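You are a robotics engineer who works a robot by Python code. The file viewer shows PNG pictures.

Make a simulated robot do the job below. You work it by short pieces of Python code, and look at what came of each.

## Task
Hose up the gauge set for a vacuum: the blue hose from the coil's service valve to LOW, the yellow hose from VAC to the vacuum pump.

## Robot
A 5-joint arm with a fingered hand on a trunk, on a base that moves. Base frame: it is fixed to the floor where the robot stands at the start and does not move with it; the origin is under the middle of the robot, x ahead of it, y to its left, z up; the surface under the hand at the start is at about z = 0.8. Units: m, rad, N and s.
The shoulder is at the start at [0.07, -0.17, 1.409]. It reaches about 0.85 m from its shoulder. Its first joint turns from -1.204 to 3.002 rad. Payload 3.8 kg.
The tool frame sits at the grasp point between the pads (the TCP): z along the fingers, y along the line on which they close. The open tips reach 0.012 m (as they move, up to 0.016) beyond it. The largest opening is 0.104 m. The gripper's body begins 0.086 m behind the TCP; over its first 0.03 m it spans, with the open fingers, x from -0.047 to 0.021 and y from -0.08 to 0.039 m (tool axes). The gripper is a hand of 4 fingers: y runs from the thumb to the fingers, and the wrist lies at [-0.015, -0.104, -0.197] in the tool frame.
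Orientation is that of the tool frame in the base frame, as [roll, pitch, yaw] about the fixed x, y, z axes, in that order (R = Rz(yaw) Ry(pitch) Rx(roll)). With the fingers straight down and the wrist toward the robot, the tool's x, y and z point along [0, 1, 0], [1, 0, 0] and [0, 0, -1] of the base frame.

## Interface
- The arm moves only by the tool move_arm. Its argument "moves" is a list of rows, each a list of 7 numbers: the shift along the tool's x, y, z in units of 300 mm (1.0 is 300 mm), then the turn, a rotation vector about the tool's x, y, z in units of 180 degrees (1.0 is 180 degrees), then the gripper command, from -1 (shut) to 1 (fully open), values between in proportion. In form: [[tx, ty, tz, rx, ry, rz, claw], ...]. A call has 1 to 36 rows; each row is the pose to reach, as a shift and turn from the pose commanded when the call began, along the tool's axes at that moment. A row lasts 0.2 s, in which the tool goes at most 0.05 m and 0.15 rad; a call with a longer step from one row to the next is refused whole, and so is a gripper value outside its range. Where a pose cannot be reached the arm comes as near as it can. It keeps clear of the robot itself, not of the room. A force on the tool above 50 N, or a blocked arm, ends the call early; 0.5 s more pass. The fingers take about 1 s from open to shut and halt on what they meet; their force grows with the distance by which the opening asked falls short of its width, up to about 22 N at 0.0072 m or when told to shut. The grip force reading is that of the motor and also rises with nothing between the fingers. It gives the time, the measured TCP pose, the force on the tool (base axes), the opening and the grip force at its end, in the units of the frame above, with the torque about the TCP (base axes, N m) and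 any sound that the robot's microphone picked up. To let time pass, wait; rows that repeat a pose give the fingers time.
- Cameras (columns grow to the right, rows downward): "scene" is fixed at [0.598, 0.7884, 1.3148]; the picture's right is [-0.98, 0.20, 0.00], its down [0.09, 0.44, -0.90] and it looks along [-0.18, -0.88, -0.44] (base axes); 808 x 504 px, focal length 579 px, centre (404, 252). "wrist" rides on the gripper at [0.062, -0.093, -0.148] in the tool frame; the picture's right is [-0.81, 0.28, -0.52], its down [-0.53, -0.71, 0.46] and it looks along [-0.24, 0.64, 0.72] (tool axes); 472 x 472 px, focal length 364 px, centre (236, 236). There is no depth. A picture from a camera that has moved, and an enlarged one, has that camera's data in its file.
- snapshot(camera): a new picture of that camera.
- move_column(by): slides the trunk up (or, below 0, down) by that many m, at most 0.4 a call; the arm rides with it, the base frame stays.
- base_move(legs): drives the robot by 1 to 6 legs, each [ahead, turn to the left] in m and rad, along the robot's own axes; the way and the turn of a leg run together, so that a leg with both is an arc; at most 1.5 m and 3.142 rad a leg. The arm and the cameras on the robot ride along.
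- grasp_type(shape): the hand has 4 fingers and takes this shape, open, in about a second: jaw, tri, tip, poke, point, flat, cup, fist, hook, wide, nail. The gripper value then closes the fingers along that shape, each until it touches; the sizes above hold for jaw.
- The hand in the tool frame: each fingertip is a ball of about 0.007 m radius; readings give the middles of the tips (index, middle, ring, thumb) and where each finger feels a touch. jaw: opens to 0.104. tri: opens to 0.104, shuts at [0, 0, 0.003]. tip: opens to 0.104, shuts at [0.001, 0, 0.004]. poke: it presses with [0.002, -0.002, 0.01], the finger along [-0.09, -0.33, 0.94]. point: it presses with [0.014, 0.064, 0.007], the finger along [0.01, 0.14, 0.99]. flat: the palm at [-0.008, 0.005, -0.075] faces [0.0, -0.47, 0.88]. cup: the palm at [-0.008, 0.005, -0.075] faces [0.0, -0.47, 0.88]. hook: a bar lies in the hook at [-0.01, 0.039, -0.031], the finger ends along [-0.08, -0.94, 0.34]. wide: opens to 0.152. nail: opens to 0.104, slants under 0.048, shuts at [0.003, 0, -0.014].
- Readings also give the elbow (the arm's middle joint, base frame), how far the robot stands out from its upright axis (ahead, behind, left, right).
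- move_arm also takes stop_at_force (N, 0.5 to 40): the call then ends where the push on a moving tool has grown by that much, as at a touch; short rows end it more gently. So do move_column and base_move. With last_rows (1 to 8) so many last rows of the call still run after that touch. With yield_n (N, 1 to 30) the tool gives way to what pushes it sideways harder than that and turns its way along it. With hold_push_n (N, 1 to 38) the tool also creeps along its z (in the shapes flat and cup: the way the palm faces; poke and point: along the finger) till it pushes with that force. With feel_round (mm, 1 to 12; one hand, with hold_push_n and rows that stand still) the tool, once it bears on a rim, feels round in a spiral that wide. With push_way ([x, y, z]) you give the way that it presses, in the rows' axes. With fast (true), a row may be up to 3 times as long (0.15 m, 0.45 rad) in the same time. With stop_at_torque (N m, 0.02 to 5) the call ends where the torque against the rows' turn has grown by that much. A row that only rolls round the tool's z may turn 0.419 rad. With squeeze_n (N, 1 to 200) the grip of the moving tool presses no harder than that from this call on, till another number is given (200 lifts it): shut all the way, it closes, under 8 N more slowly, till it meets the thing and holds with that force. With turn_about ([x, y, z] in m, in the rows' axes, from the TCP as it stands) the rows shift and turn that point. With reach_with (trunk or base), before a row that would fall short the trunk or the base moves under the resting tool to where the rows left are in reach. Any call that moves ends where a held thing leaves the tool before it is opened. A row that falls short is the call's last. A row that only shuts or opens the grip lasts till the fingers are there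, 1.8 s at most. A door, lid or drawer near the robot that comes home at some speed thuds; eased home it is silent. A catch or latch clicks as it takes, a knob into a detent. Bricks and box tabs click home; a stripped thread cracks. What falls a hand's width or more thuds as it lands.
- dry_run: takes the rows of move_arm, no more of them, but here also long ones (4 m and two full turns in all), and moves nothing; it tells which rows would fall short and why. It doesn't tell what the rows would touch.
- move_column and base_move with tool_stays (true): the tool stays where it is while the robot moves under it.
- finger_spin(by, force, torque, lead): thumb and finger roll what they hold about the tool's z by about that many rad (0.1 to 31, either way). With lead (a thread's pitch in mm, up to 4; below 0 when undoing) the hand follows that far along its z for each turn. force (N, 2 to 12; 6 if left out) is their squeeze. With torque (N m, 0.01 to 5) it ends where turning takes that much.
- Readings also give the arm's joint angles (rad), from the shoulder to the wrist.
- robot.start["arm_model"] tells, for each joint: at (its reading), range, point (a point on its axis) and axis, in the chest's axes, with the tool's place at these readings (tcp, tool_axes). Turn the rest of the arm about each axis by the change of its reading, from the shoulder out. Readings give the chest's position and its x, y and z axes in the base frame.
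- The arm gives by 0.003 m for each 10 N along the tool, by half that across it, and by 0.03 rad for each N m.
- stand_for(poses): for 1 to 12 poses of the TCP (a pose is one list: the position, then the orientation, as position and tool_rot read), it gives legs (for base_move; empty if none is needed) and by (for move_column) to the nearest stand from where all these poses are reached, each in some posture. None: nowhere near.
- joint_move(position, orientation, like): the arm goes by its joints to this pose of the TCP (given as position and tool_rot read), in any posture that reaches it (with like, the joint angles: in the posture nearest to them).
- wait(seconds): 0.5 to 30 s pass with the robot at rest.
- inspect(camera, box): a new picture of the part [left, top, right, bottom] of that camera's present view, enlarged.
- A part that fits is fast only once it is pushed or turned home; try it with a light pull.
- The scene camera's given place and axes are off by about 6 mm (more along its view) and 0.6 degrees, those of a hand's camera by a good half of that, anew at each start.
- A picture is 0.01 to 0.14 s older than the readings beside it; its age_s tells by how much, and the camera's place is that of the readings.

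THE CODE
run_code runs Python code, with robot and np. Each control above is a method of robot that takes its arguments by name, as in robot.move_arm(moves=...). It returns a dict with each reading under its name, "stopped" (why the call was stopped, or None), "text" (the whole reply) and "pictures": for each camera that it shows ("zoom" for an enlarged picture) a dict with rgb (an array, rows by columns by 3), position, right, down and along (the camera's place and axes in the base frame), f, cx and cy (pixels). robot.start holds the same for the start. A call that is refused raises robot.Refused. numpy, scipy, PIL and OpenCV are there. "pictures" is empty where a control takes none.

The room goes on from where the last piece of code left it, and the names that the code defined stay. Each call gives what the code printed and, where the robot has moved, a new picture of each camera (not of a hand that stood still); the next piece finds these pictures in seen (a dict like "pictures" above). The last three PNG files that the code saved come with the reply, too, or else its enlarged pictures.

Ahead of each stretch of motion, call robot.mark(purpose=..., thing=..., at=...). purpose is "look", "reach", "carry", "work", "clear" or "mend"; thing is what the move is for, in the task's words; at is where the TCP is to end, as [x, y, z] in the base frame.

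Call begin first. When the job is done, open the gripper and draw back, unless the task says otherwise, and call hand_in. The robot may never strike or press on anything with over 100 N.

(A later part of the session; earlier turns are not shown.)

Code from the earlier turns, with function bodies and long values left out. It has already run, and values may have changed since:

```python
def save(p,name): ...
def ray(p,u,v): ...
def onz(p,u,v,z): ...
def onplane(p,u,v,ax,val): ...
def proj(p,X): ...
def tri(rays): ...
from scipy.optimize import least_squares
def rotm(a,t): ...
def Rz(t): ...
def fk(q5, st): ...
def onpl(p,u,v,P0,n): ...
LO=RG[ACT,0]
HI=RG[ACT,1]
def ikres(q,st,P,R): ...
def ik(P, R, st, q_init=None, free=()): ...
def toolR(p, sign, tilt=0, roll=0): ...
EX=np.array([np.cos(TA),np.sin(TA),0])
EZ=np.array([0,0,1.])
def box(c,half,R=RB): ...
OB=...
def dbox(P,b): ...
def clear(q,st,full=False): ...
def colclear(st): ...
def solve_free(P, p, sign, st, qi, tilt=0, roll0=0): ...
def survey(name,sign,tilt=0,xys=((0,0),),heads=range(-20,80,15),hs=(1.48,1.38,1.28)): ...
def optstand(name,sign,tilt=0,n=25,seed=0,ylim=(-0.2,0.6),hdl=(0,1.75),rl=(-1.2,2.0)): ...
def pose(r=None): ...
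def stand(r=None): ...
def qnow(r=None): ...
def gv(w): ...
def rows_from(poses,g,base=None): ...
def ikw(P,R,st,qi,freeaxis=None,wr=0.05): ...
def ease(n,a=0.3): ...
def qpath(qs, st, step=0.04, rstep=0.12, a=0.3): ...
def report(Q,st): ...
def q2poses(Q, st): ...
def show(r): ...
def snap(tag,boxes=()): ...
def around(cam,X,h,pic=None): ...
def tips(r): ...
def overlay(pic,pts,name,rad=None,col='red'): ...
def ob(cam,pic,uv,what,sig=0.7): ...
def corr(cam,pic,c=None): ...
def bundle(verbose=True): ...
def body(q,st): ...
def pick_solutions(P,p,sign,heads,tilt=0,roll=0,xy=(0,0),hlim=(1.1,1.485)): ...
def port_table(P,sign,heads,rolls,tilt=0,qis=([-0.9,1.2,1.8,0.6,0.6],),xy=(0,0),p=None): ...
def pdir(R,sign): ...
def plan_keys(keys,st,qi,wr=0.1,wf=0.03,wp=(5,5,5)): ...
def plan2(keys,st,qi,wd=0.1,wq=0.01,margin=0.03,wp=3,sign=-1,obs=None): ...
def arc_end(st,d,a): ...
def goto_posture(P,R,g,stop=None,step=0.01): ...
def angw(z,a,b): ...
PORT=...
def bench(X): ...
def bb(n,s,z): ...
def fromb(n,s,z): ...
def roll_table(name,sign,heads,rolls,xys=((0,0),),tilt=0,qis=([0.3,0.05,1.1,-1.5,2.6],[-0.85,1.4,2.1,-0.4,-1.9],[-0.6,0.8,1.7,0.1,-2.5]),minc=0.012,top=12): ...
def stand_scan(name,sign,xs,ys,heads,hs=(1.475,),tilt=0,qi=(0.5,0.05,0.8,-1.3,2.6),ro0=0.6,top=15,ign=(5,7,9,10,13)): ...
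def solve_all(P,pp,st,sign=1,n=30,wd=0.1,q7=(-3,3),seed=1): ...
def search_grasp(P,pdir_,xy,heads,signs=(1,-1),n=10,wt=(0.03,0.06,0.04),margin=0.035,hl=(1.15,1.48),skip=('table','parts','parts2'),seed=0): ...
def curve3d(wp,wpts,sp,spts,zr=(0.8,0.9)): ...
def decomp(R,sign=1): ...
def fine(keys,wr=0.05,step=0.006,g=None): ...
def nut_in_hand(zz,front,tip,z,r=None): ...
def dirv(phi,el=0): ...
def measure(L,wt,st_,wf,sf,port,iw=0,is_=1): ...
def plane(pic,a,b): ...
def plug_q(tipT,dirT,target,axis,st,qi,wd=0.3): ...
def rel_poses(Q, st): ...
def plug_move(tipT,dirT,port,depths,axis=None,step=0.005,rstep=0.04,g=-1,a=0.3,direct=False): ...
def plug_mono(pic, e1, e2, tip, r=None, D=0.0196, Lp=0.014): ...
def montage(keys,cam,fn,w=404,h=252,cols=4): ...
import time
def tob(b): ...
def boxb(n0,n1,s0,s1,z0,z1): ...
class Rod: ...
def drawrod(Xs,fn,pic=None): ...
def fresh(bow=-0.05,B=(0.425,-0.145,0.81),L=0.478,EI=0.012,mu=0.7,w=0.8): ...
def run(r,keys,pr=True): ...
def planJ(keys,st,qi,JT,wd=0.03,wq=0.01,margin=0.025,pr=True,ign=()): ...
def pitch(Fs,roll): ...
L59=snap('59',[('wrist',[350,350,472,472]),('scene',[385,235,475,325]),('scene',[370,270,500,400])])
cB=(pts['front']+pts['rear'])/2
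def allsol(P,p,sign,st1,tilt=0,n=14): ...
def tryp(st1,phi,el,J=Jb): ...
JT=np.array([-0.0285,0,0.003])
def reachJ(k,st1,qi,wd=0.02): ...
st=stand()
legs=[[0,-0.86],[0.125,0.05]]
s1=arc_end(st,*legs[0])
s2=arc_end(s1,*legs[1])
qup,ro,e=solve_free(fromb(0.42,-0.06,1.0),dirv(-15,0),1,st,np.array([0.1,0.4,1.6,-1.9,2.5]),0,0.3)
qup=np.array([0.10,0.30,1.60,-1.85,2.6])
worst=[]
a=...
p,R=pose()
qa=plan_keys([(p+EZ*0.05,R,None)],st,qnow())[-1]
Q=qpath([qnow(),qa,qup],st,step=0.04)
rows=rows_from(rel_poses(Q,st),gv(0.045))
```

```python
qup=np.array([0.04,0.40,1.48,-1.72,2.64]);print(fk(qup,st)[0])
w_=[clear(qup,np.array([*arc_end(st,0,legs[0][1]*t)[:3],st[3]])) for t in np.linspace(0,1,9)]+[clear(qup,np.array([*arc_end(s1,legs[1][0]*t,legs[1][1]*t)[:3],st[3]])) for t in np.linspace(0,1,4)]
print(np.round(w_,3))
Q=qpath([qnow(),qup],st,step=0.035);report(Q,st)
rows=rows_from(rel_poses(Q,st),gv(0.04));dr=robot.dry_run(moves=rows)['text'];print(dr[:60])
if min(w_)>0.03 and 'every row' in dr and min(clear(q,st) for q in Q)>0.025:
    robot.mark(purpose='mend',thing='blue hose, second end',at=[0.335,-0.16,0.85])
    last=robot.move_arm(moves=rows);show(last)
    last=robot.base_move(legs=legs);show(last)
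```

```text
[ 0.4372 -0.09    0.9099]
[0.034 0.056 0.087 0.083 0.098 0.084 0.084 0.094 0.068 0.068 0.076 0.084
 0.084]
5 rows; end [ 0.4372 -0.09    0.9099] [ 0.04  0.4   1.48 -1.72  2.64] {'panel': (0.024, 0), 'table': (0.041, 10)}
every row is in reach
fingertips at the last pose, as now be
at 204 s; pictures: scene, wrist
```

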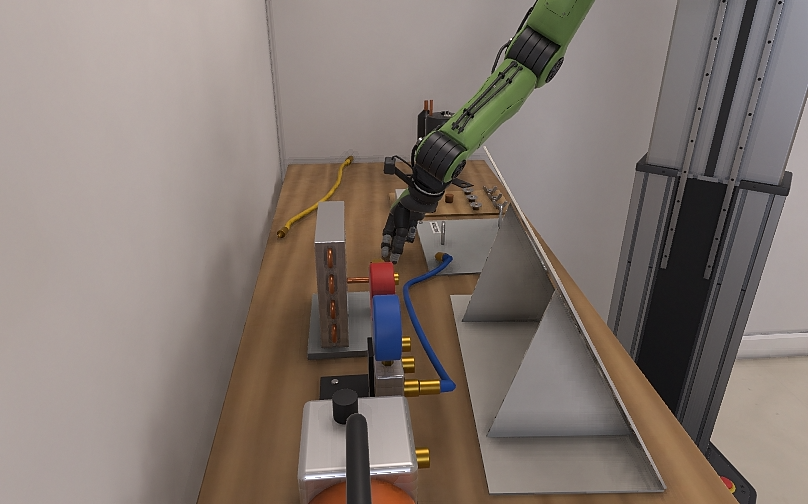

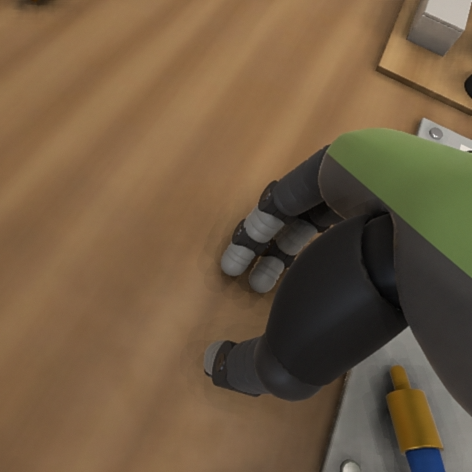

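```python
robot.mark(purpose='mend',thing='blue hose, second end',at=[0.335,-0.16,0.85])
last=robot.move_arm(moves=rows);show(last)
last=robot.base_move(legs=legs);show(last)
L60=snap('60',[('scene',[385,235,475,325])])
```

```text
{'t': 205.6, 'stopped': None, 'position': [0.4375, -0.0897, 0.9093], 'tool_rot': [-2.858, -0.254, -0.289], 'force': [-0.1, -0.7, -0.5], 'moment': [-0.04, 0.0, -0.01], 'gripper_width': 0.0397, 'gripper_force': 0.1, 'joint angles': [0.045, 0.396, 0.0, 1.477, 0.0, -1.723, 2.644], 'chest position': [-0.1235, -0.0808, 1.4681], 'robot x, y, heading': [-0.1236, -0.0799, 0.793]}
fingertips: [[0.0093, 0.0272, 0.0045], [-0.0098, 0.028, 0.004], [-0.0248, -0.0071, -0.055], [-0.0008, -0.0288, 0.0038]]
joints allow a turn about the tool's z of: [0.0, 0.0]
{'t': 209.3, 'stopped': None, 'position': [0.3801, -0.5006, 0.911], 'tool_rot': [-2.861, -0.256, -1.101], 'force': [-0.6, 0.1, -1.1], 'moment': [-0.02, 0.02, 0.01], 'gripper_width': 0.0397, 'gripper_force': 0.0, 'joint angles': [0.045, 0.398, 0.0, 1.475, 0.0, -1.723, 2.641], 'chest position': [0.0007, -0.0872, 1.468], 'robot x, y, heading': [0.0028, -0.0882, -0.022]}
fingertips: [[0.0093, 0.0272, 0.0045], [-0.0098, 0.028, 0.004], [-0.0248, -0.0071, -0.055], [-0.0008, -0.0288, 0.0038]]
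at 209 s; pictures: scene, wrist, z1.png
```

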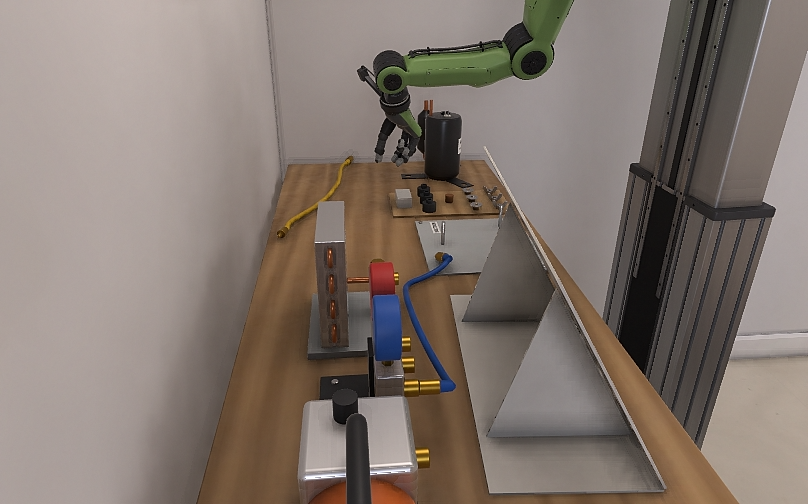

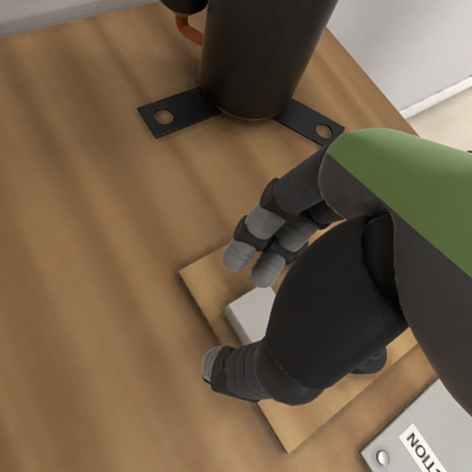

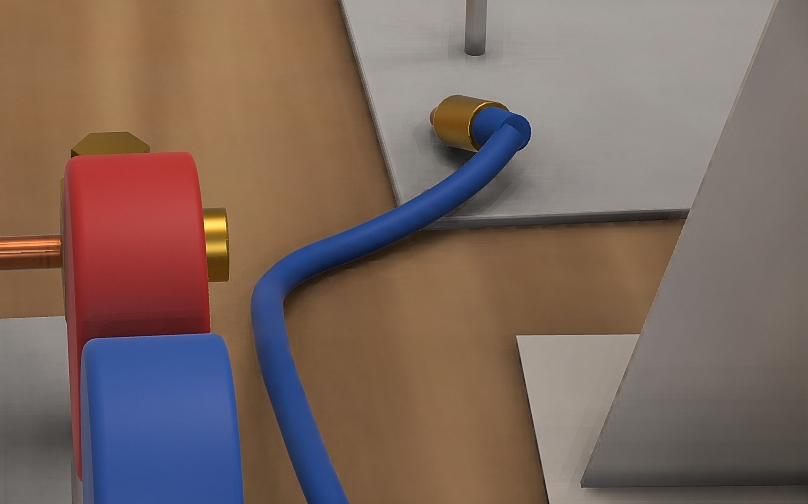

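```python
st=stand();print(st)
stg=np.array([*st[:3],st[3]-0.03]);Pg=cB+EZ*0.002
for phi in (-78,-76,-74,-72):
    q,ro,e=solve_free(Pg,dirv(phi,-20),1,stg,np.array([0.25,-0.15,1.0,-1.9,2.8]),0,0.1);print(phi,q.round(3),np.degrees(ro).round(1),round(e,4),clear(q,stg,True))
qg,ro,e=solve_free(Pg,dirv(-74,-20),1,stg,np.array([0.25,-0.15,1.0,-1.9,2.8]),0,0.1)
Rg=fk(qg,stg)[1]
qs=plan_keys([(np.array([0.36,-0.25,0.92]),toolR(dirv(-70,-5),1,0,0.3),None),(np.array([0.338,-0.168,0.885]),toolR(dirv(-72,-14),1,0,0.15),None)],st,qnow(),wr=0.05)
Q=qpath(qs+[qg],st,step=0.035);report(Q,st)
rows=rows_from(rel_poses(Q,st),gv(0.036));print(robot.dry_run(moves=rows)['text'][:260])
```

```text
[ 0.0007 -0.0872 -0.0189  1.468 ]
-78 [ 0.467 -0.161  0.593 -1.933  2.888] -10.7 0.0071 {'coil': (0.059, 0), 'table': (0.032, 12), 'stud': (0.032, 9)}
-76 [ 0.486 -0.159  0.552 -1.913  2.864] -10.2 0.0003 {'coil': (0.059, 0), 'table': (0.031, 12), 'stud': (0.031, 9)}
-74 [ 0.28  -0.158  0.973 -1.962  2.826] 0.2 0.0 {'table': (0.037, 12), 'stud': (0.03, 9)}
-72 [ 0.208 -0.157  1.108 -1.944  2.792] 5.5 0.0 {'table': (0.034, 9), 'stud': (0.03, 9)}
[-0.03 -0.03  1.76 -1.95  2.76] [ 0.36   -0.25    0.9199] x [ 0.34 -0.93 -0.1 ] z [ 0.38  0.24 -0.89] {}
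[ 0.01 -0.16  1.54 -1.95  2.81] [ 0.338  -0.168   0.8849] x [ 0.29 -0.92 -0.28] z [ 0.23  0.35 -0.91] {'stud': (0.047, 9)}
17 rows; end [ 0.3351 -0.16    0.8487] [ 0.28 -0.16  0.97 -1.96  2.83] {'stud': (0.035, 9)}
every row is in reach
fingertips at the last pose, as now bent (base frame): [[0.313, -0.175, 0.842], [0.308, -0.158, 0.848], [0.342, -0.154, 0.909], [0.364, -0.152, 0.846]]
at 209 s; pictures: scene, wrist
```

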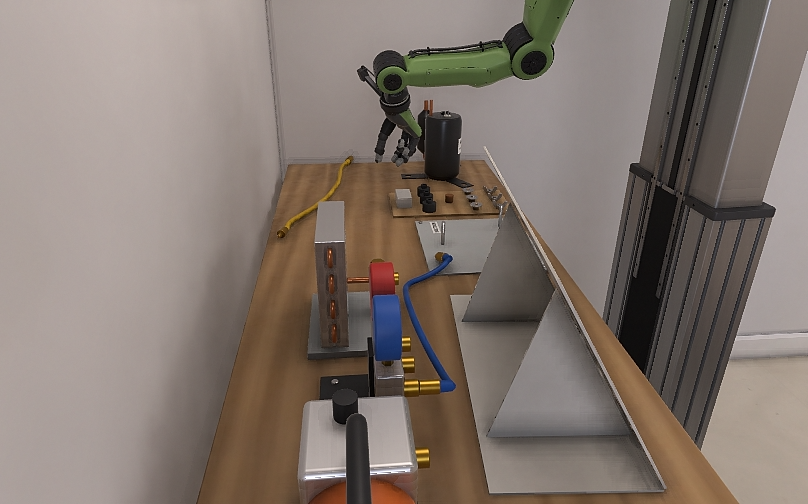

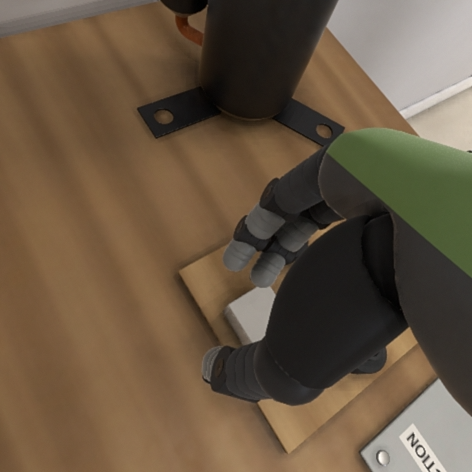

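```python
robot.mark(purpose='mend',thing='blue hose, second end',at=[0.335,-0.16,0.819])
last=robot.move_arm(moves=rows);show(last)
L61=snap('61',[around('wrist',cB,60),('scene',[405,225,475,285])])
```

```text
{'t': 213.1, 'stopped': None, 'position': [0.3374, -0.1584, 0.8487], 'tool_rot': [-3.137, 0.353, -1.289], 'force': [-0.6, -0.9, 0.5], 'moment': [0.0, 0.02, 0.02], 'gripper_width': 0.0363, 'gripper_force': 0.0, 'joint angles': [0.279, -0.161, 0.0, 0.976, 0.0, -1.963, 2.822], 'chest position': [0.0029, -0.0879, 1.4672], 'robot x, y, heading': [0.0028, -0.0882, -0.022]}
fingertips: [[0.0089, 0.0244, 0.0043], [-0.0087, 0.0244, 0.0046], [-0.0248, -0.0071, -0.055], [0.0004, -0.0249, 0.0033]]
joints allow a turn about the tool's z of: [0.0, 0.0]
at 213 s; pictures: scene, wrist, z1.png, z2.png
```

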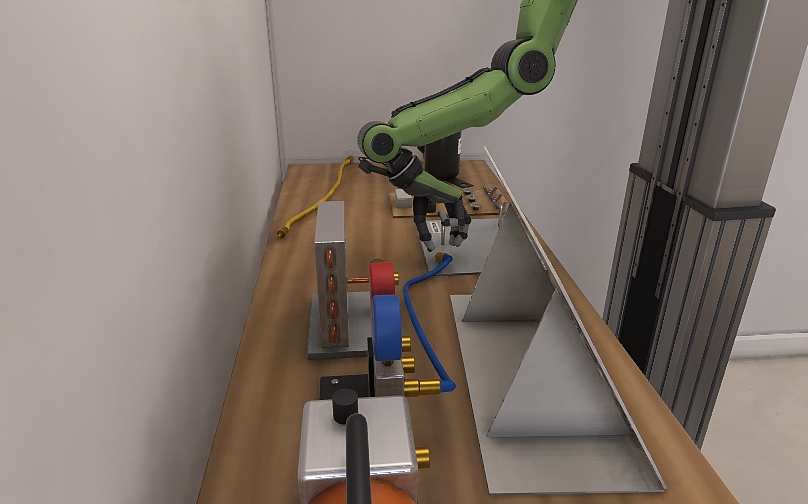

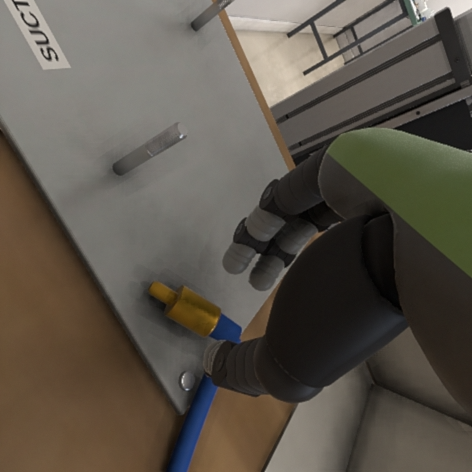

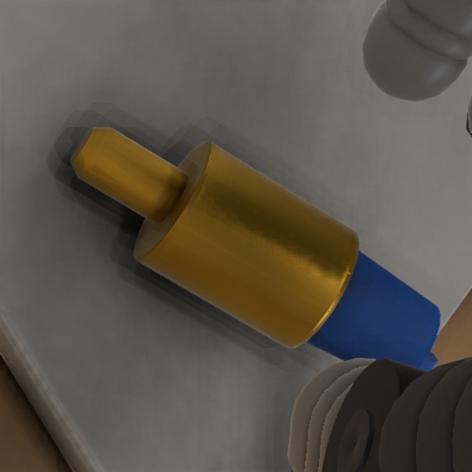

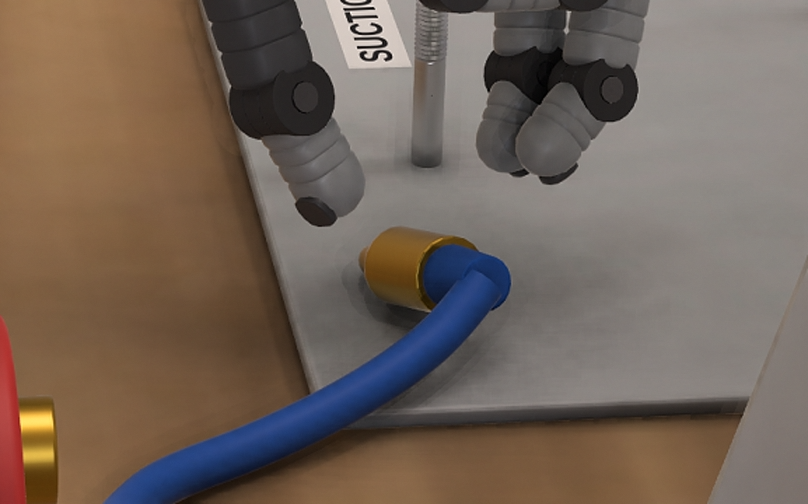

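```python
w=corr('w',L61['z'][0]);s=corr('s',L61['z'][1]);w0=corr('w',L59['z'][0]);s0=corr('s',L59['z'][1])
P2={}
for nm,a,b,a0 in [('tip',(82,156),(374,259),(183,70)),('front',(174,201),(401,265),(214,176)),('rear',(328,296),(452,275),(280,398))]:
    X,e=tri([ray(w,*a),ray(s,*b)]);X2,e2=tri([ray(w,*a),ray(w0,*a0)]);P2[nm]=X;print(nm,X,np.round(e[0]*1e3,1),X2,np.round(e2[0]*1e3,1))
d=P2['tip']-P2['rear'];d/=np.linalg.norm(d);c=(P2['front']+P2['rear'])/2;print(c,d,np.degrees(np.arctan2(d[1],d[0])),np.degrees(np.arcsin(d[2])))
p,R=pose();print('after -0.03:',R.T@(c-(p-EZ*0.03)),R.T@d)
```

```text
tip [ 0.3408 -0.1836  0.8076] 1.1 [ 0.3418 -0.1839  0.8079] 0.5
front [ 0.3371 -0.1714  0.8122] 0.3 [ 0.3377 -0.1715  0.8121] 0.2
rear [ 0.3315 -0.148   0.8208] 0.2 [ 0.3325 -0.1485  0.8215] 0.2
[ 0.3343 -0.1597  0.8165] [ 0.2385 -0.9101 -0.3388] -75.31699778555364 -19.803121372323723
after -0.03: [0.0011 0.0034 0.0019] [ 0.9997  0.024  -0.0074]
at 213 s; pictures: none, as the robot has not moved
```

```python
p,R=pose()
Q,st=fine([(p+R@np.array([0.001,0.0035,0]),R)],wr=0.02,step=0.004)
rows=rows_from(rel_poses(Q,st),gv(0.036));dr=robot.dry_run(moves=rows)['text'];print(dr[:60])
if 'every row' in dr:
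    robot.mark(purpose='mend',thing='blue hose, second end',at=[0.334,-0.16,0.82])
    last=robot.move_arm(moves=rows);show(last)
    last=robot.move_column(by=0.8197-pose()[0][2],stop_at_force=2.5);show(last)
    L62=snap('62',[('wrist',[150,230,300,380]),('scene',[405,225,475,285])])
```

```text
[ 0.269 -0.158  0.99  -1.968  2.821] [ 0.3343 -0.1603  0.8483] {'phi': np.float64(-73.9), 'tilt': np.float64(-20.2), 'roll': np.float64(0.2)}
2 rows; end [ 0.3341 -0.1601  0.8482] [ 0.27 -0.16  0.99 -1.97  2.82] {'stud': (0.035, 9)}
every row is in reach
fingertips at the last pose, as now be
{'t': 213.9, 'stopped': None, 'position': [0.3342, -0.1623, 0.8477], 'tool_rot': [-3.135, 0.352, -1.288], 'force': [0.3, -0.1, 0.8], 'moment': [-0.01, 0.0, -0.02], 'gripper_width': 0.0363, 'gripper_force': 0.0, 'joint angles': [0.267, -0.155, 0.0, 0.988, 0.0, -1.963, 2.819], 'chest position': [0.0025, -0.0879, 1.4672], 'robot x, y, heading': [0.0028, -0.0882, -0.022]}
fingertips: [[0.0089, 0.0244, 0.0043], [-0.0087, 0.0244, 0.0046], [-0.0248, -0.0071, -0.055], [0.0004, -0.0249, 0.0033]]
joints allow a turn about the tool's z of: [0.0, 0.0]
{'t': 216.4, 'stopped': 'the force on the tool changed by as much as was asked; the commanded pose is now the measured one', 'position': [0.3343, -0.1617, 0.8201], 'tool_rot': [-3.135, 0.352, -1.288], 'force': [0.3, 0.3, 0.7], 'moment': [0.02, 0.07, -0.01], 'gripper_width': 0.0364, 'gripper_force': 0.0, 'joint angles': [0.272, -0.155, 0.0, 0.976, 0.0, -1.957, 2.819], 'chest position': [0.003, -0.0888, 1.4423], 'robot x, y, heading': [0.0028, -0.0882, -0.022]}
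fingertips: [[0.0089, 0.0244, 0.0043], [-0.0087, 0.0244, 0.0046], [-0.0248, -0.0071, -0.055], [0.0004, -0.0249, 0.0033]]
touch: [[0.0133, 0.0254, 0.0119], -, -, -]
stopped: the force on the tool changed by as much as was asked; the commanded pose is now the measured one
at 216 s; pictures: scene, wrist, z1.png, z2.png
```

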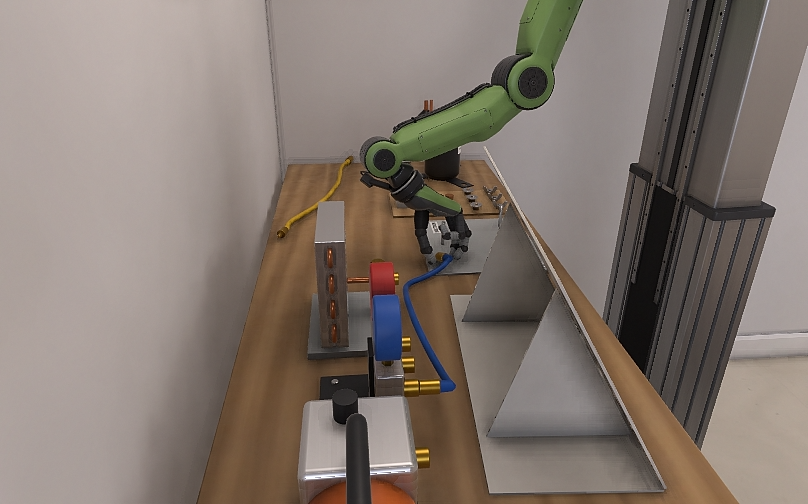

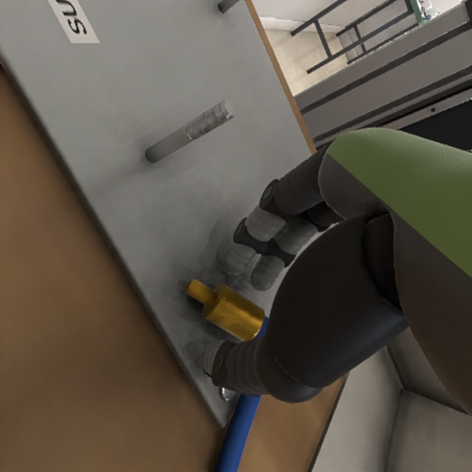

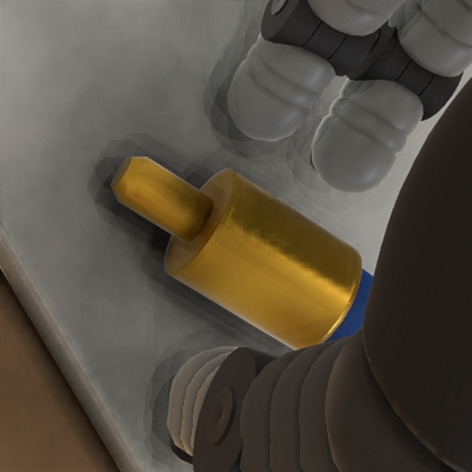

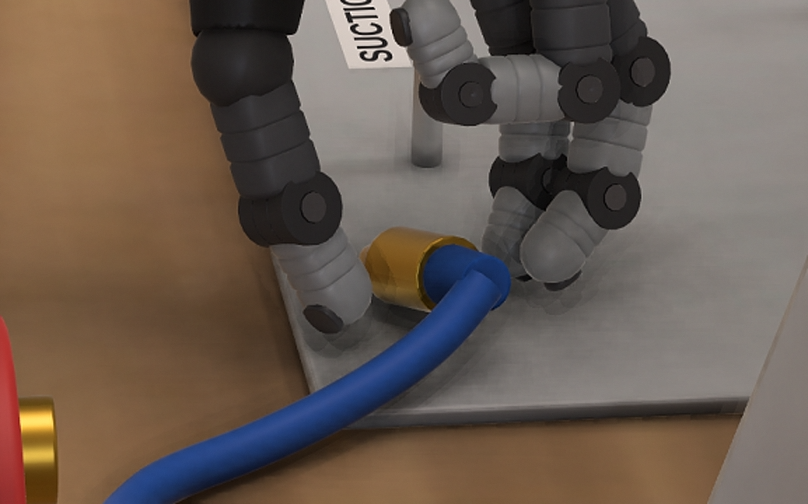

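```python
last=robot.move_arm(moves=[[0,0,0,0,0,0,-1],[0,0,0,0,0,0,-1]]);show(last)
L63=snap('63',[('wrist',[150,230,300,380]),('scene',[405,225,475,285])])
```

```text
{'t': 218.1, 'stopped': None, 'position': [0.3341, -0.1617, 0.8201], 'tool_rot': [-3.135, 0.352, -1.288], 'force': [0.0, 0.4, 0.2], 'moment': [-0.04, 0.03, 0.02], 'gripper_width': 0.0122, 'gripper_force': 22.2, 'joint angles': [0.271, -0.155, 0.0, 0.977, 0.0, -1.957, 2.819], 'chest position': [0.0028, -0.0888, 1.4423], 'robot x, y, heading': [0.0028, -0.0882, -0.022]}
mean force: [-0.31, -0.27, 0.94]
fingertips: [[0.0076, 0.0126, 0.0042], [-0.009, 0.012, 0.0041], [-0.0246, -0.007, -0.058], [0.0015, -0.0144, 0.0028]]
touch: [[0.0088, 0.0089, 0.0039], [-0.0087, 0.0075, 0.0038], -, [-0.0001, -0.009, 0.0024]]
joints allow a turn about the tool's z of: [0.0, 0.0]
at 218 s; pictures: scene, wrist, z1.png, z2.png
```

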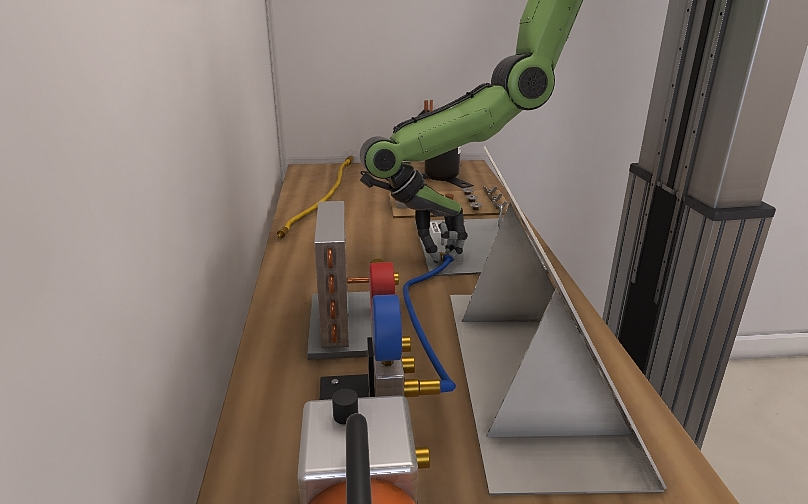

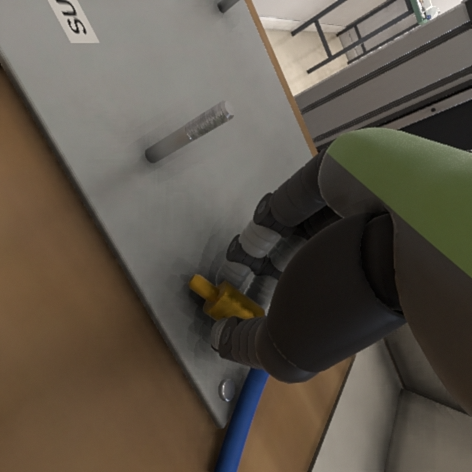

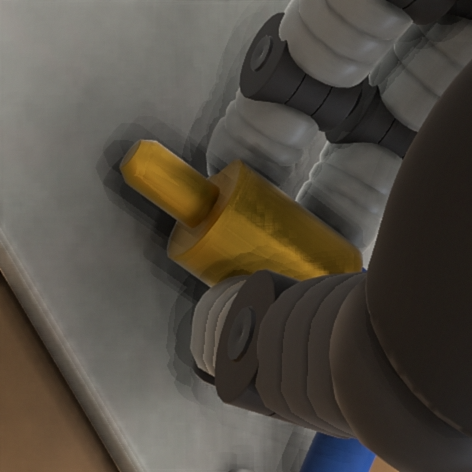

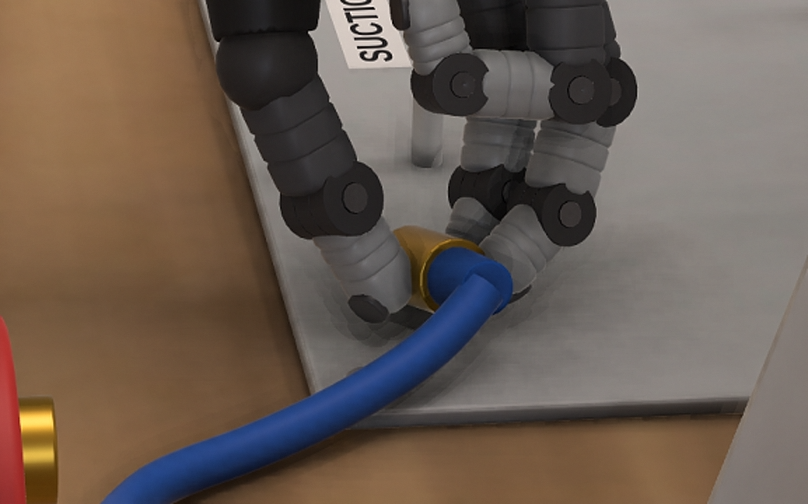

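```python
def planJ2(keys,st,qi,JT,dirs,wd=0.03,wq=0.01,margin=0.022,lim=0.05):
    qs=[np.array(qi)]
    for k,dv in zip(keys,dirs):
        P=fromb(*k[:3])
        def f(q):
            p,r,_=fk(q,st);B,rr=body(q,st)
            d=np.concatenate([dbox(B,b)-rr for kk,b in OB.items() if kk in('panel','gauge','coil','pump','handle','gus1','gus2')])
            return np.r_[3*(p+r@JT-P),wd*(r[:,0]-dv),wq*(q-qs[-1]),6*np.maximum(margin-d,0)]
        q=least_squares(f,np.clip(qs[-1],LO+lim+0.001,HI-lim-0.001),bounds=(LO+lim,HI-lim)).x;qs.append(q)
        p,r,_=fk(q,st);print(k,q.round(2),'J',bench(p+r@JT).round(3),{a:float(b) for a,b in decomp(r).items()},clear(q,st,True))
    return qs
st=stand();stA=np.array([*st[:3],1.483]);TURN=0.69;stB=stA+np.array([0,0,TURN,0])
qs1=planJ2([(0.375,-0.095,0.93),(0.42,-0.08,1.01),(0.455,-0.07,1.09)],stA,qnow(),JT,[dirv(-60,-10),dirv(-45,0),dirv(-38,0)])
qT=qs1[-1];Jturn=[]
for t in np.linspace(0,1,6):
    s_=stA+np.array([0,0,TURN*t,0]);p,r,_=fk(qT,s_);Jturn.append(tuple(bench(p+r@JT)));print(np.round(Jturn[-1],3),clear(qT,s_,True),round(colclear(s_),3))
keysA=[(0.362,0.30,1.10),(0.372,0.305,1.0),(0.382,0.275,0.93),(0.388,0.20,0.892),(0.385,0.12,0.88),(0.382,0.047,0.872)]
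qs2=planJ2(keysA,stB,qT,JT,[EX]*6,wd=0.06,margin=0.018)
```

```text
(0.375, -0.095, 0.93) [ 0.07 -0.18  1.56 -1.96  2.64] J [ 0.375 -0.095  0.93 ] {'phi': -61.7, 'tilt': -17.6, 'roll': 24.4} {}
(0.42, -0.08, 1.01) [-0.02 -0.23  1.93 -1.81  2.34] J [ 0.42 -0.08  1.01] {'phi': -45.3, 'tilt': -4.9, 'roll': 49.9} {}
(0.455, -0.07, 1.09) [ 0.1  -0.26  2.06 -1.94  2.23] J [ 0.455 -0.07   1.09 ] {'phi': -39.0, 'tilt': 0.8, 'roll': 56.2} {}
[ 0.455 -0.07   1.09 ] {} 0.143
[ 0.448 -0.009  1.09 ] {} 0.128
[0.433 0.05  1.09 ] {} 0.112
[0.41  0.107 1.09 ] {} 0.096
[0.38 0.16 1.09] {'panel': (0.057, 13)} 0.08
[0.342 0.208 1.09 ] {'panel': (0.03, 13)} 0.065
(0.362, 0.3, 1.1) [ 0.23 -0.33  1.82 -1.72  2.36] J [0.362 0.3   1.1  ] {'phi': -5.7, 'tilt': 0.1, 'roll': 64.0} {'panel': (0.038, 13)}
(0.372, 0.305, 1.0) [ 0.24 -0.27  1.5  -1.47  2.37] J [0.372 0.305 1.   ] {'phi': -5.8, 'tilt': -0.1, 'roll': 59.0} {'panel': (0.029, 6), 'gauge': (0.046, 9)}
(0.382, 0.275, 0.93) [ 0.24 -0.21  1.31 -1.34  2.37] J [0.382 0.275 0.93 ] {'phi': -5.8, 'tilt': 0.0, 'roll': 53.6} {'panel': (0.033, 2), 'gauge': (0.033, 7)}
(0.388, 0.2, 0.892) [ 0.15 -0.12  1.35 -1.4   2.35] J [0.388 0.2   0.892] {'phi': -5.7, 'tilt': -0.5, 'roll': 46.0} {'panel': (0.018, 18), 'gauge': (0.041, 12)}
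(0.385, 0.12, 0.88) [ 0.11 -0.03  1.4  -1.6   2.34] J [0.385 0.12  0.88 ] {'phi': -5.2, 'tilt': -5.1, 'roll': 34.6} {'panel': (0.018, 18), 'gus1': (0.056, 13), 'valve': (0.028, 9)}
(0.382, 0.047, 0.872) [-0.06  0.05  1.57 -1.59  2.34] J [0.382 0.047 0.872] {'phi': -5.6, 'tilt': -1.4, 'roll': 31.8} {'panel': (0.018, 19), 'valve': (0.045, 12)}
at 218 s; pictures: none, as the robot has not moved
```

```python
class RodP(Rod):
    def setp(s,th,ky=15.):
        s.c=np.array(th)*s.l;s.ky=ky;n=s.N+1;s.D=np.zeros((n-2,n))
        for i in range(n-2): s.D[i,i:i+3]=[1,-2,1]
        return s
    def eg(s,X,fr,X0,hess=True):
        E,G,H=Rod.eg(s,X,fr,X0,hess);v=s.D@X;m=np.sqrt((v*v).sum(1)+1e-8);k=s.EI/s.l**3
        return E-k*(s.c*m).sum(),G-s.D.T@(k*s.c[:,None]*v/m[:,None]),H
    def step(s,A=None,B=None,it=25):
        F=Rod.step(s,A,B,it);s.c=np.maximum(s.c,np.linalg.norm(s.D@s.X,axis=1)-s.ky*s.l**2);return F
from scipy.interpolate import interp1d
def rodfrom(ptsb,L,th=None,**kw):
    P=np.array([fromb(*p) for p in ptsb]);d=np.r_[0,np.cumsum(np.linalg.norm(np.diff(P,axis=0),axis=1))];X=interp1d(d,P,axis=0)(np.linspace(0,d[-1],21))
    r=RodP(X,L,**kw).setp(np.zeros(19) if th is None else th)
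    for i in range(5): r.step()
    return r
th=np.zeros(19);th[13:16]=[0.25,0.4,0.3]
shape=[(0.403,0.311,0.8705),(0.415,0.2,0.825),(0.423,0.083,0.807),(0.431,0.006,0.807),(0.428,-0.033,0.807),(0.385,-0.07,0.812),(0.341,-0.10,0.827)]
full=[(0.341,-0.10,0.87),(0.375,-0.095,0.93),(0.42,-0.08,1.01)]+Jturn+keysA+[(0.4075,0.047,0.87)]
for mu,fn in [(0.5,'a.png'),(1.0,'b.png')]:
    r=rodfrom(shape,0.478,th,EI=0.016,mu=mu);Xs,_=run(r,full);drawrod([Xs[4]]+Xs[9:],fn);print()
```

```text
(0.341, -0.1, 0.87) F [ 0.05 -0.15 -0.11] max|Fz| 0.11 min n 0.341
(0.375, -0.095, 0.93) F [-0.01 -0.1  -0.23] max|Fz| 0.23 min n 0.375
(0.42, -0.08, 1.01) F [-0.01 -0.09 -0.22] max|Fz| 0.22 min n 0.403
(np.float64(0.45500177671494707), np.float64(-0.06999494933625913), np.float64(1.089990954342927)) F [-0.03  0.15 -0.34] max|Fz| 0.34 min n 0.403
(np.float64(0.44830243702208333), np.float64(-0.009192887669154937), np.float64(1.089990954342927)) F [ 0.04 -0.26 -0.08] max|Fz| 0.26 min n 0.403
(np.float64(0.43330270944457117), np.float64(0.05010955770952373), np.float64(1.089990954342927)) F [ 0.05 -0.41  0.03] max|Fz| 0.07 min n 0.403
(np.float64(0.4102877957478886), np.float64(0.10678482218023419), np.float64(1.089990954342927)) F [ 0.03 -0.49  0.15] max|Fz| 0.15 min n 0.403
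(np.float64(0.37969529681409864), np.float64(0.1597552938061957), np.float64(1.089990954342927)) F [-0.04 -0.51  0.27] max|Fz| 0.27 min n 0.379
(np.float64(0.34210689218779433), np.float64(0.20801380282729937), np.float64(1.089990954342927)) F [-0.15 -0.51  0.33] max|Fz| 0.35 min n 0.323
(0.362, 0.3, 1.1) F [-0.17 -0.27  0.53] max|Fz| 0.53 min n 0.326
(0.372, 0.305, 1.0) F [-0.28 -0.33  0.78] max|Fz| 0.78 min n 0.313
(0.382, 0.275, 0.93) F [-0.47 -0.72  0.83] max|Fz| 0.83 min n 0.282
(0.388, 0.2, 0.892) F [ 0.28 -1.1   0.32] max|Fz| 0.89 min n 0.265
(0.385, 0.12, 0.88) F [ 0.12 -0.39  0.03] max|Fz| 0.22 min n 0.237
(0.382, 0.047, 0.872) F [-1.51  2.15 -0.52] max|Fz| 0.88 min n 0.237
(0.4075, 0.047, 0.87) F [-0.13  0.45 -0.01] max|Fz| 0.28 min n 0.248

(0.341, -0.1, 0.87) F [ 0.07 -0.13 -0.13] max|Fz| 0.13 min n 0.341
(0.375, -0.095, 0.93) F [-0.01 -0.1  -0.23] max|Fz| 0.23 min n 0.375
(0.42, -0.08, 1.01) F [-0.01 -0.09 -0.22] max|Fz| 0.22 min n 0.403
(np.float64(0.45500177671494707), np.float64(-0.06999494933625913), np.float64(1.089990954342927)) F [-0.03  0.15 -0.34] max|Fz| 0.34 min n 0.403
(np.float64(0.44830243702208333), np.float64(-0.009192887669154937), np.float64(1.089990954342927)) F [ 0.04 -0.26 -0.08] max|Fz| 0.26 min n 0.403
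(np.float64(0.43330270944457117), np.float64(0.05010955770952373), np.float64(1.089990954342927)) F [ 0.05 -0.41  0.03] max|Fz| 0.07 min n 0.403
(np.float64(0.4102877957478886), np.float64(0.10678482218023419), np.float64(1.089990954342927)) F [ 0.03 -0.49  0.15] max|Fz| 0.15 min n 0.403
(np.float64(0.37969529681409864), np.float64(0.1597552938061957), np.float64(1.089990954342927)) F [-0.04 -0.51  0.27] max|Fz| 0.27 min n 0.379
(np.float64(0.34210689218779433), np.float64(0.20801380282729937), np.float64(1.089990954342927)) F [-0.15 -0.54  0.31] max|Fz| 0.35 min n 0.323
(0.362, 0.3, 1.1) F [-0.17 -0.27  0.52] max|Fz| 0.52 min n 0.326
(0.372, 0.305, 1.0) F [-0.28 -0.32  0.79] max|Fz| 0.79 min n 0.314
(0.382, 0.275, 0.93) F [-0.47 -0.72  0.83] max|Fz| 0.83 min n 0.282
(0.388, 0.2, 0.892) F [ 0.81 -0.16  0.9 ] max|Fz| 0.9 min n 0.302
(0.385, 0.12, 0.88) F [2.7  3.06 0.13] max|Fz| 0.94 min n 0.31
(0.382, 0.047, 0.872) F [ 4.89 -0.11 -1.6 ] max|Fz| 1.6 min n 0.296
(0.4075, 0.047, 0.87) F [ 1.96 -0.18 -0.61] max|Fz| 1.28 min n 0.32
at 218 s; pictures: a.png, b.png
```

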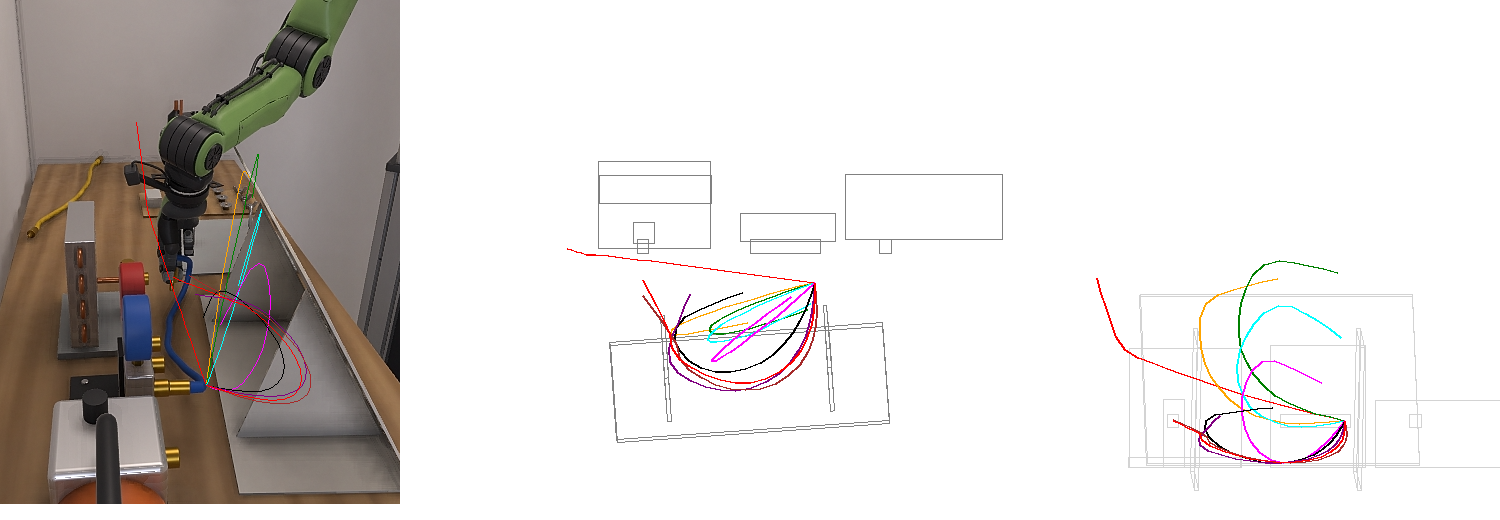

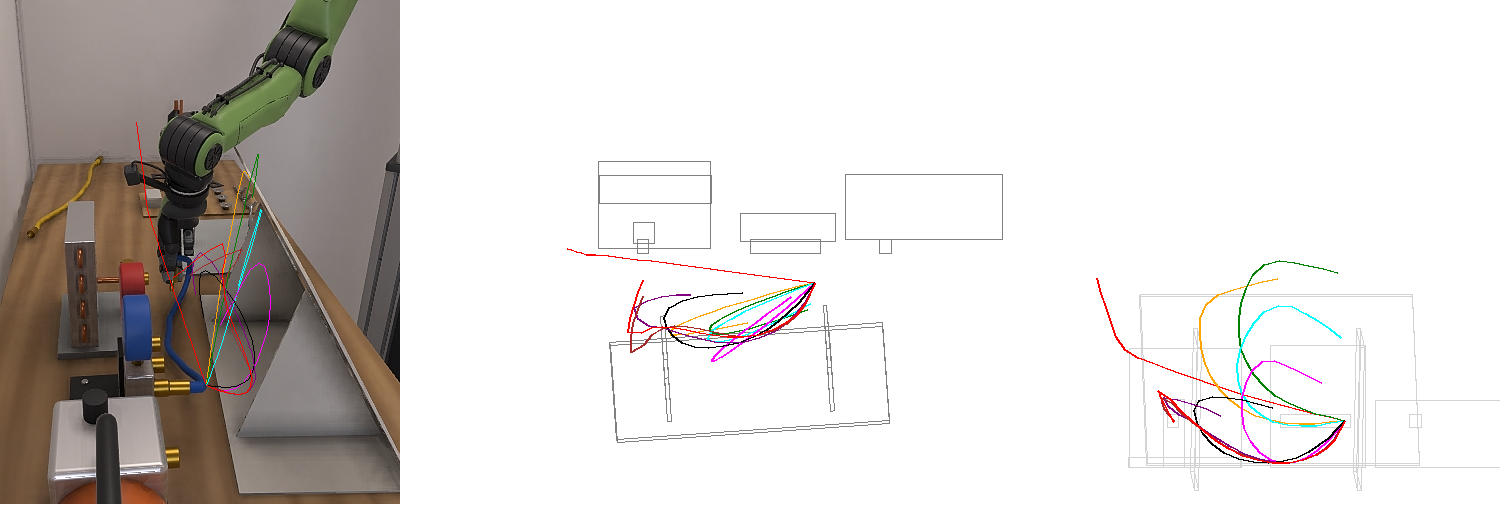

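```python
robot.mark(purpose='carry',thing='blue hose, second end',at=[0.47,-0.13,1.09])
last=robot.move_column(by=1.485-stand()[3],stop_at_force=6);show(last)
st=stand();Q=qpath([qnow()]+qs1[1:],st,step=0.02,rstep=0.07);report(Q,st)
rows=rows_from(rel_poses(Q,st),-1);dr=robot.dry_run(moves=rows)['text'];print(dr[:60])
if 'every row' in dr:
    last=robot.move_arm(moves=rows);show(last)
L64=snap('64',[('wrist',[150,230,300,380])])
```

```text
{'t': 221.4, 'stopped': None, 'position': [0.3336, -0.1622, 0.863], 'tool_rot': [-3.135, 0.352, -1.288], 'force': [1.0, -0.4, -0.8], 'moment': [-0.02, -0.01, -0.02], 'gripper_width': 0.0112, 'gripper_force': 22.3, 'joint angles': [0.269, -0.155, 0.0, 0.984, 0.0, -1.962, 2.819], 'chest position': [0.0021, -0.0885, 1.4839], 'robot x, y, heading': [0.0028, -0.0882, -0.022]}
fingertips: [[0.0087, 0.0128, 0.0034], [-0.0104, 0.0103, 0.0047], [-0.0248, -0.0039, -0.0663], [0.0015, -0.0144, 0.0028]]
touch: [[0.0087, 0.0095, 0.0048], [-0.0108, 0.0081, 0.0034], -, [-0.0002, -0.0094, 0.0037]]
24 rows; end [ 0.4655 -0.1352  1.093 ] [ 0.1  -0.26  2.06 -1.94  2.23] {'stud': (0.042, 9)}
would fall short: row 10, 11, 12, 13, 14, 15, 16, 17, 18, 19
at 221 s; pictures: scene, wrist, z1.png
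```

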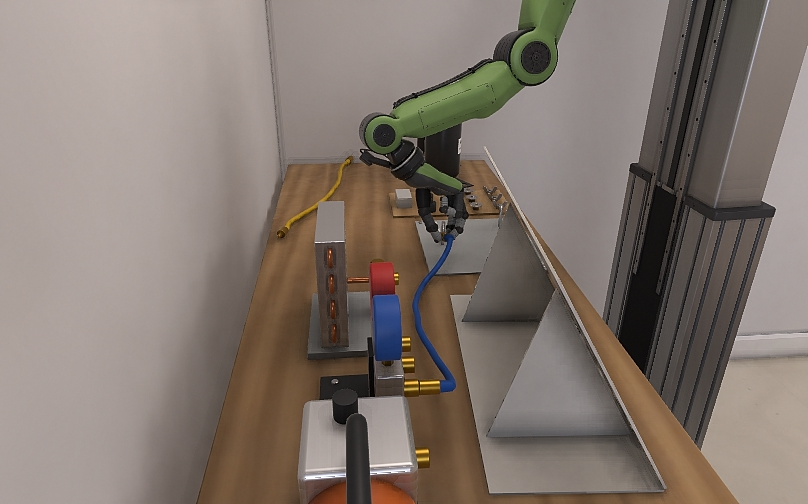

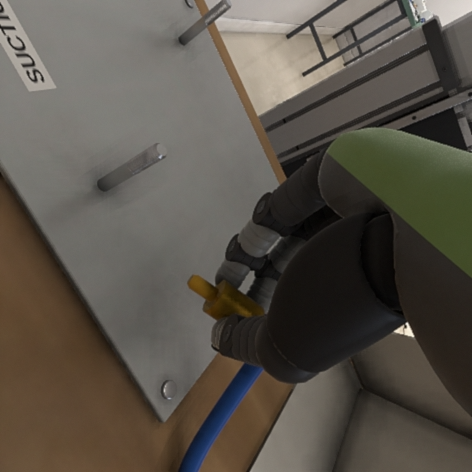

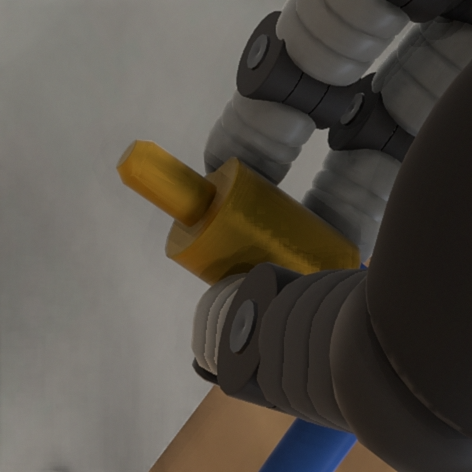

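```python
print(dr)
print(Q.round(2))
```

```text
would fall short: row 10, 11, 12, 13, 14, 15, 16, 17, 18, 19, 20, 21, 22, 23, 24 (row 10: the arm would meet the robot's body; short by 0.015 m and 0.07 rad; no clear posture reaches the last pose from here; with reach_with the robot looks for a place from which the rows are in reach)
fingertips at the last pose, as now bent (base frame): [[0.471, -0.143, 1.08], [0.458, -0.129, 1.082], [0.414, -0.159, 1.133], [0.474, -0.126, 1.103]]
[[ 0.26 -0.16  1.01 -1.96  2.82]
 [ 0.25 -0.16  1.04 -1.96  2.81]
 [ 0.23 -0.16  1.1  -1.96  2.8 ]
 [ 0.2  -0.16  1.16 -1.96  2.79]
 [ 0.18 -0.16  1.23 -1.96  2.77]
 [ 0.15 -0.16  1.32 -1.96  2.74]
 [ 0.12 -0.17  1.4  -1.96  2.71]
 [ 0.09 -0.17  1.49 -1.96  2.67]
 [ 0.07 -0.18  1.57 -1.96  2.64]
 [ 0.05 -0.18  1.63 -1.95  2.6 ]
 [ 0.03 -0.19  1.68 -1.93  2.56]
 [ 0.02 -0.19  1.73 -1.9   2.52]
 [ 0.01 -0.2   1.77 -1.88  2.49]
 [-0.   -0.21  1.82 -1.85  2.45]
 [-0.01 -0.21  1.86 -1.83  2.41]
 [-0.02 -0.22  1.9  -1.82  2.36]
 [-0.02 -0.23  1.95 -1.81  2.32]
 [-0.   -0.24  1.98 -1.83  2.3 ]
 [ 0.02 -0.24  2.   -1.86  2.28]
 [ 0.05 -0.25  2.02 -1.88  2.26]
 [ 0.07 -0.25  2.04 -1.9   2.25]
 [ 0.08 -0.25  2.05 -1.92  2.24]
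 [ 0.09 -0.25  2.05 -1.93  2.23]
 [ 0.1  -0.26  2.06 -1.94  2.23]]
at 221 s; pictures: none, as the robot has not moved
```

```python
import re
def firstshort(Q,st):
    t=robot.dry_run(moves=rows_from(rel_poses(np.array(Q),st),-1))['text'].split('\n')[0]
    if 'every row' in t: return None,t
    return int(re.search(r'row (\d+)',t).group(1)),t
st=stand()
for q1 in (-0.1,0.05,0.15,0.25,0.35,0.45,0.55):
  for el in (1.0,1.6):
    a=np.array([q1,0.05,el,-1.6,2.4]);b=a.copy();b[1]=-0.39
    mid=qnow().copy();mid[1]=0.05
    Q=[qnow()+(mid-qnow())*t for t in (0.5,1)]+[mid+(a-mid)*t for t in np.linspace(0,1,9)[1:]]+[a+(b-a)*t for t in np.linspace(0,1,23)[1:]]
    i,t=firstshort(Q,st);print(q1,el,None if i is None else Q[i-1].round(2),t[t.find('('):t.find('(')+70] if i else '')
```

```text
-0.1 1.0 [-0.1  -0.19  1.   -1.6   2.4 ] (row 22: the arm would meet the robot's body; short by 0.009 m and 0.0
-0.1 1.6 [-0.1  -0.19  1.6  -1.6   2.4 ] (row 22: the arm would meet the robot's body; short by 0.007 m and 0.0
0.05 1.0 [ 0.05 -0.19  1.   -1.6   2.4 ] (row 22: the arm would meet the robot's body; short by 0.009 m and 0.0
0.05 1.6 [ 0.05 -0.19  1.6  -1.6   2.4 ] (row 22: the arm would meet the robot's body; short by 0.009 m and 0.0
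0.15 1.0 [ 0.15 -0.19  1.   -1.6   2.4 ] (row 22: the arm would meet the robot's body; short by 0.012 m and 0.0
0.15 1.6 [ 0.15 -0.19  1.6  -1.6   2.4 ] (row 22: the arm would meet the robot's body; short by 0.01 m and 0.01
0.25 1.0 [ 0.25 -0.19  1.   -1.6   2.4 ] (row 22: the arm would meet the robot's body; short by 0.014 m and 0.0
0.25 1.6 [ 0.25 -0.19  1.6  -1.6   2.4 ] (row 22: the arm would meet the robot's body; short by 0.012 m and 0.0
0.35 1.0 [ 0.35 -0.19  1.   -1.6   2.4 ] (row 22: the arm would meet the robot's body; short by 0.011 m and 0.0
0.35 1.6 [ 0.35 -0.19  1.6  -1.6   2.4 ] (row 22: the arm would meet the robot's body; short by 0.009 m and 0.0
0.45 1.0 [ 0.45 -0.23  1.   -1.6   2.4 ] (row 24: the arm would meet the robot's body; short by 0.017 m and 0.0
0.45 1.6 [ 0.45 -0.23  1.6  -1.6   2.4 ] (row 24: the arm would meet the robot's body; short by 0.013 m and 0.0
0.55 1.0 [ 0.55 -0.25  1.   -1.6   2.4 ] (row 25: the arm would meet the robot's body; short by 0.006 m and 0.0
0.55 1.6 [ 0.55 -0.25  1.6  -1.6   2.4 ] (row 25: the arm would meet the robot's body; short by 0.006 m and 0.0
at 221 s; pictures: scene, wrist
```

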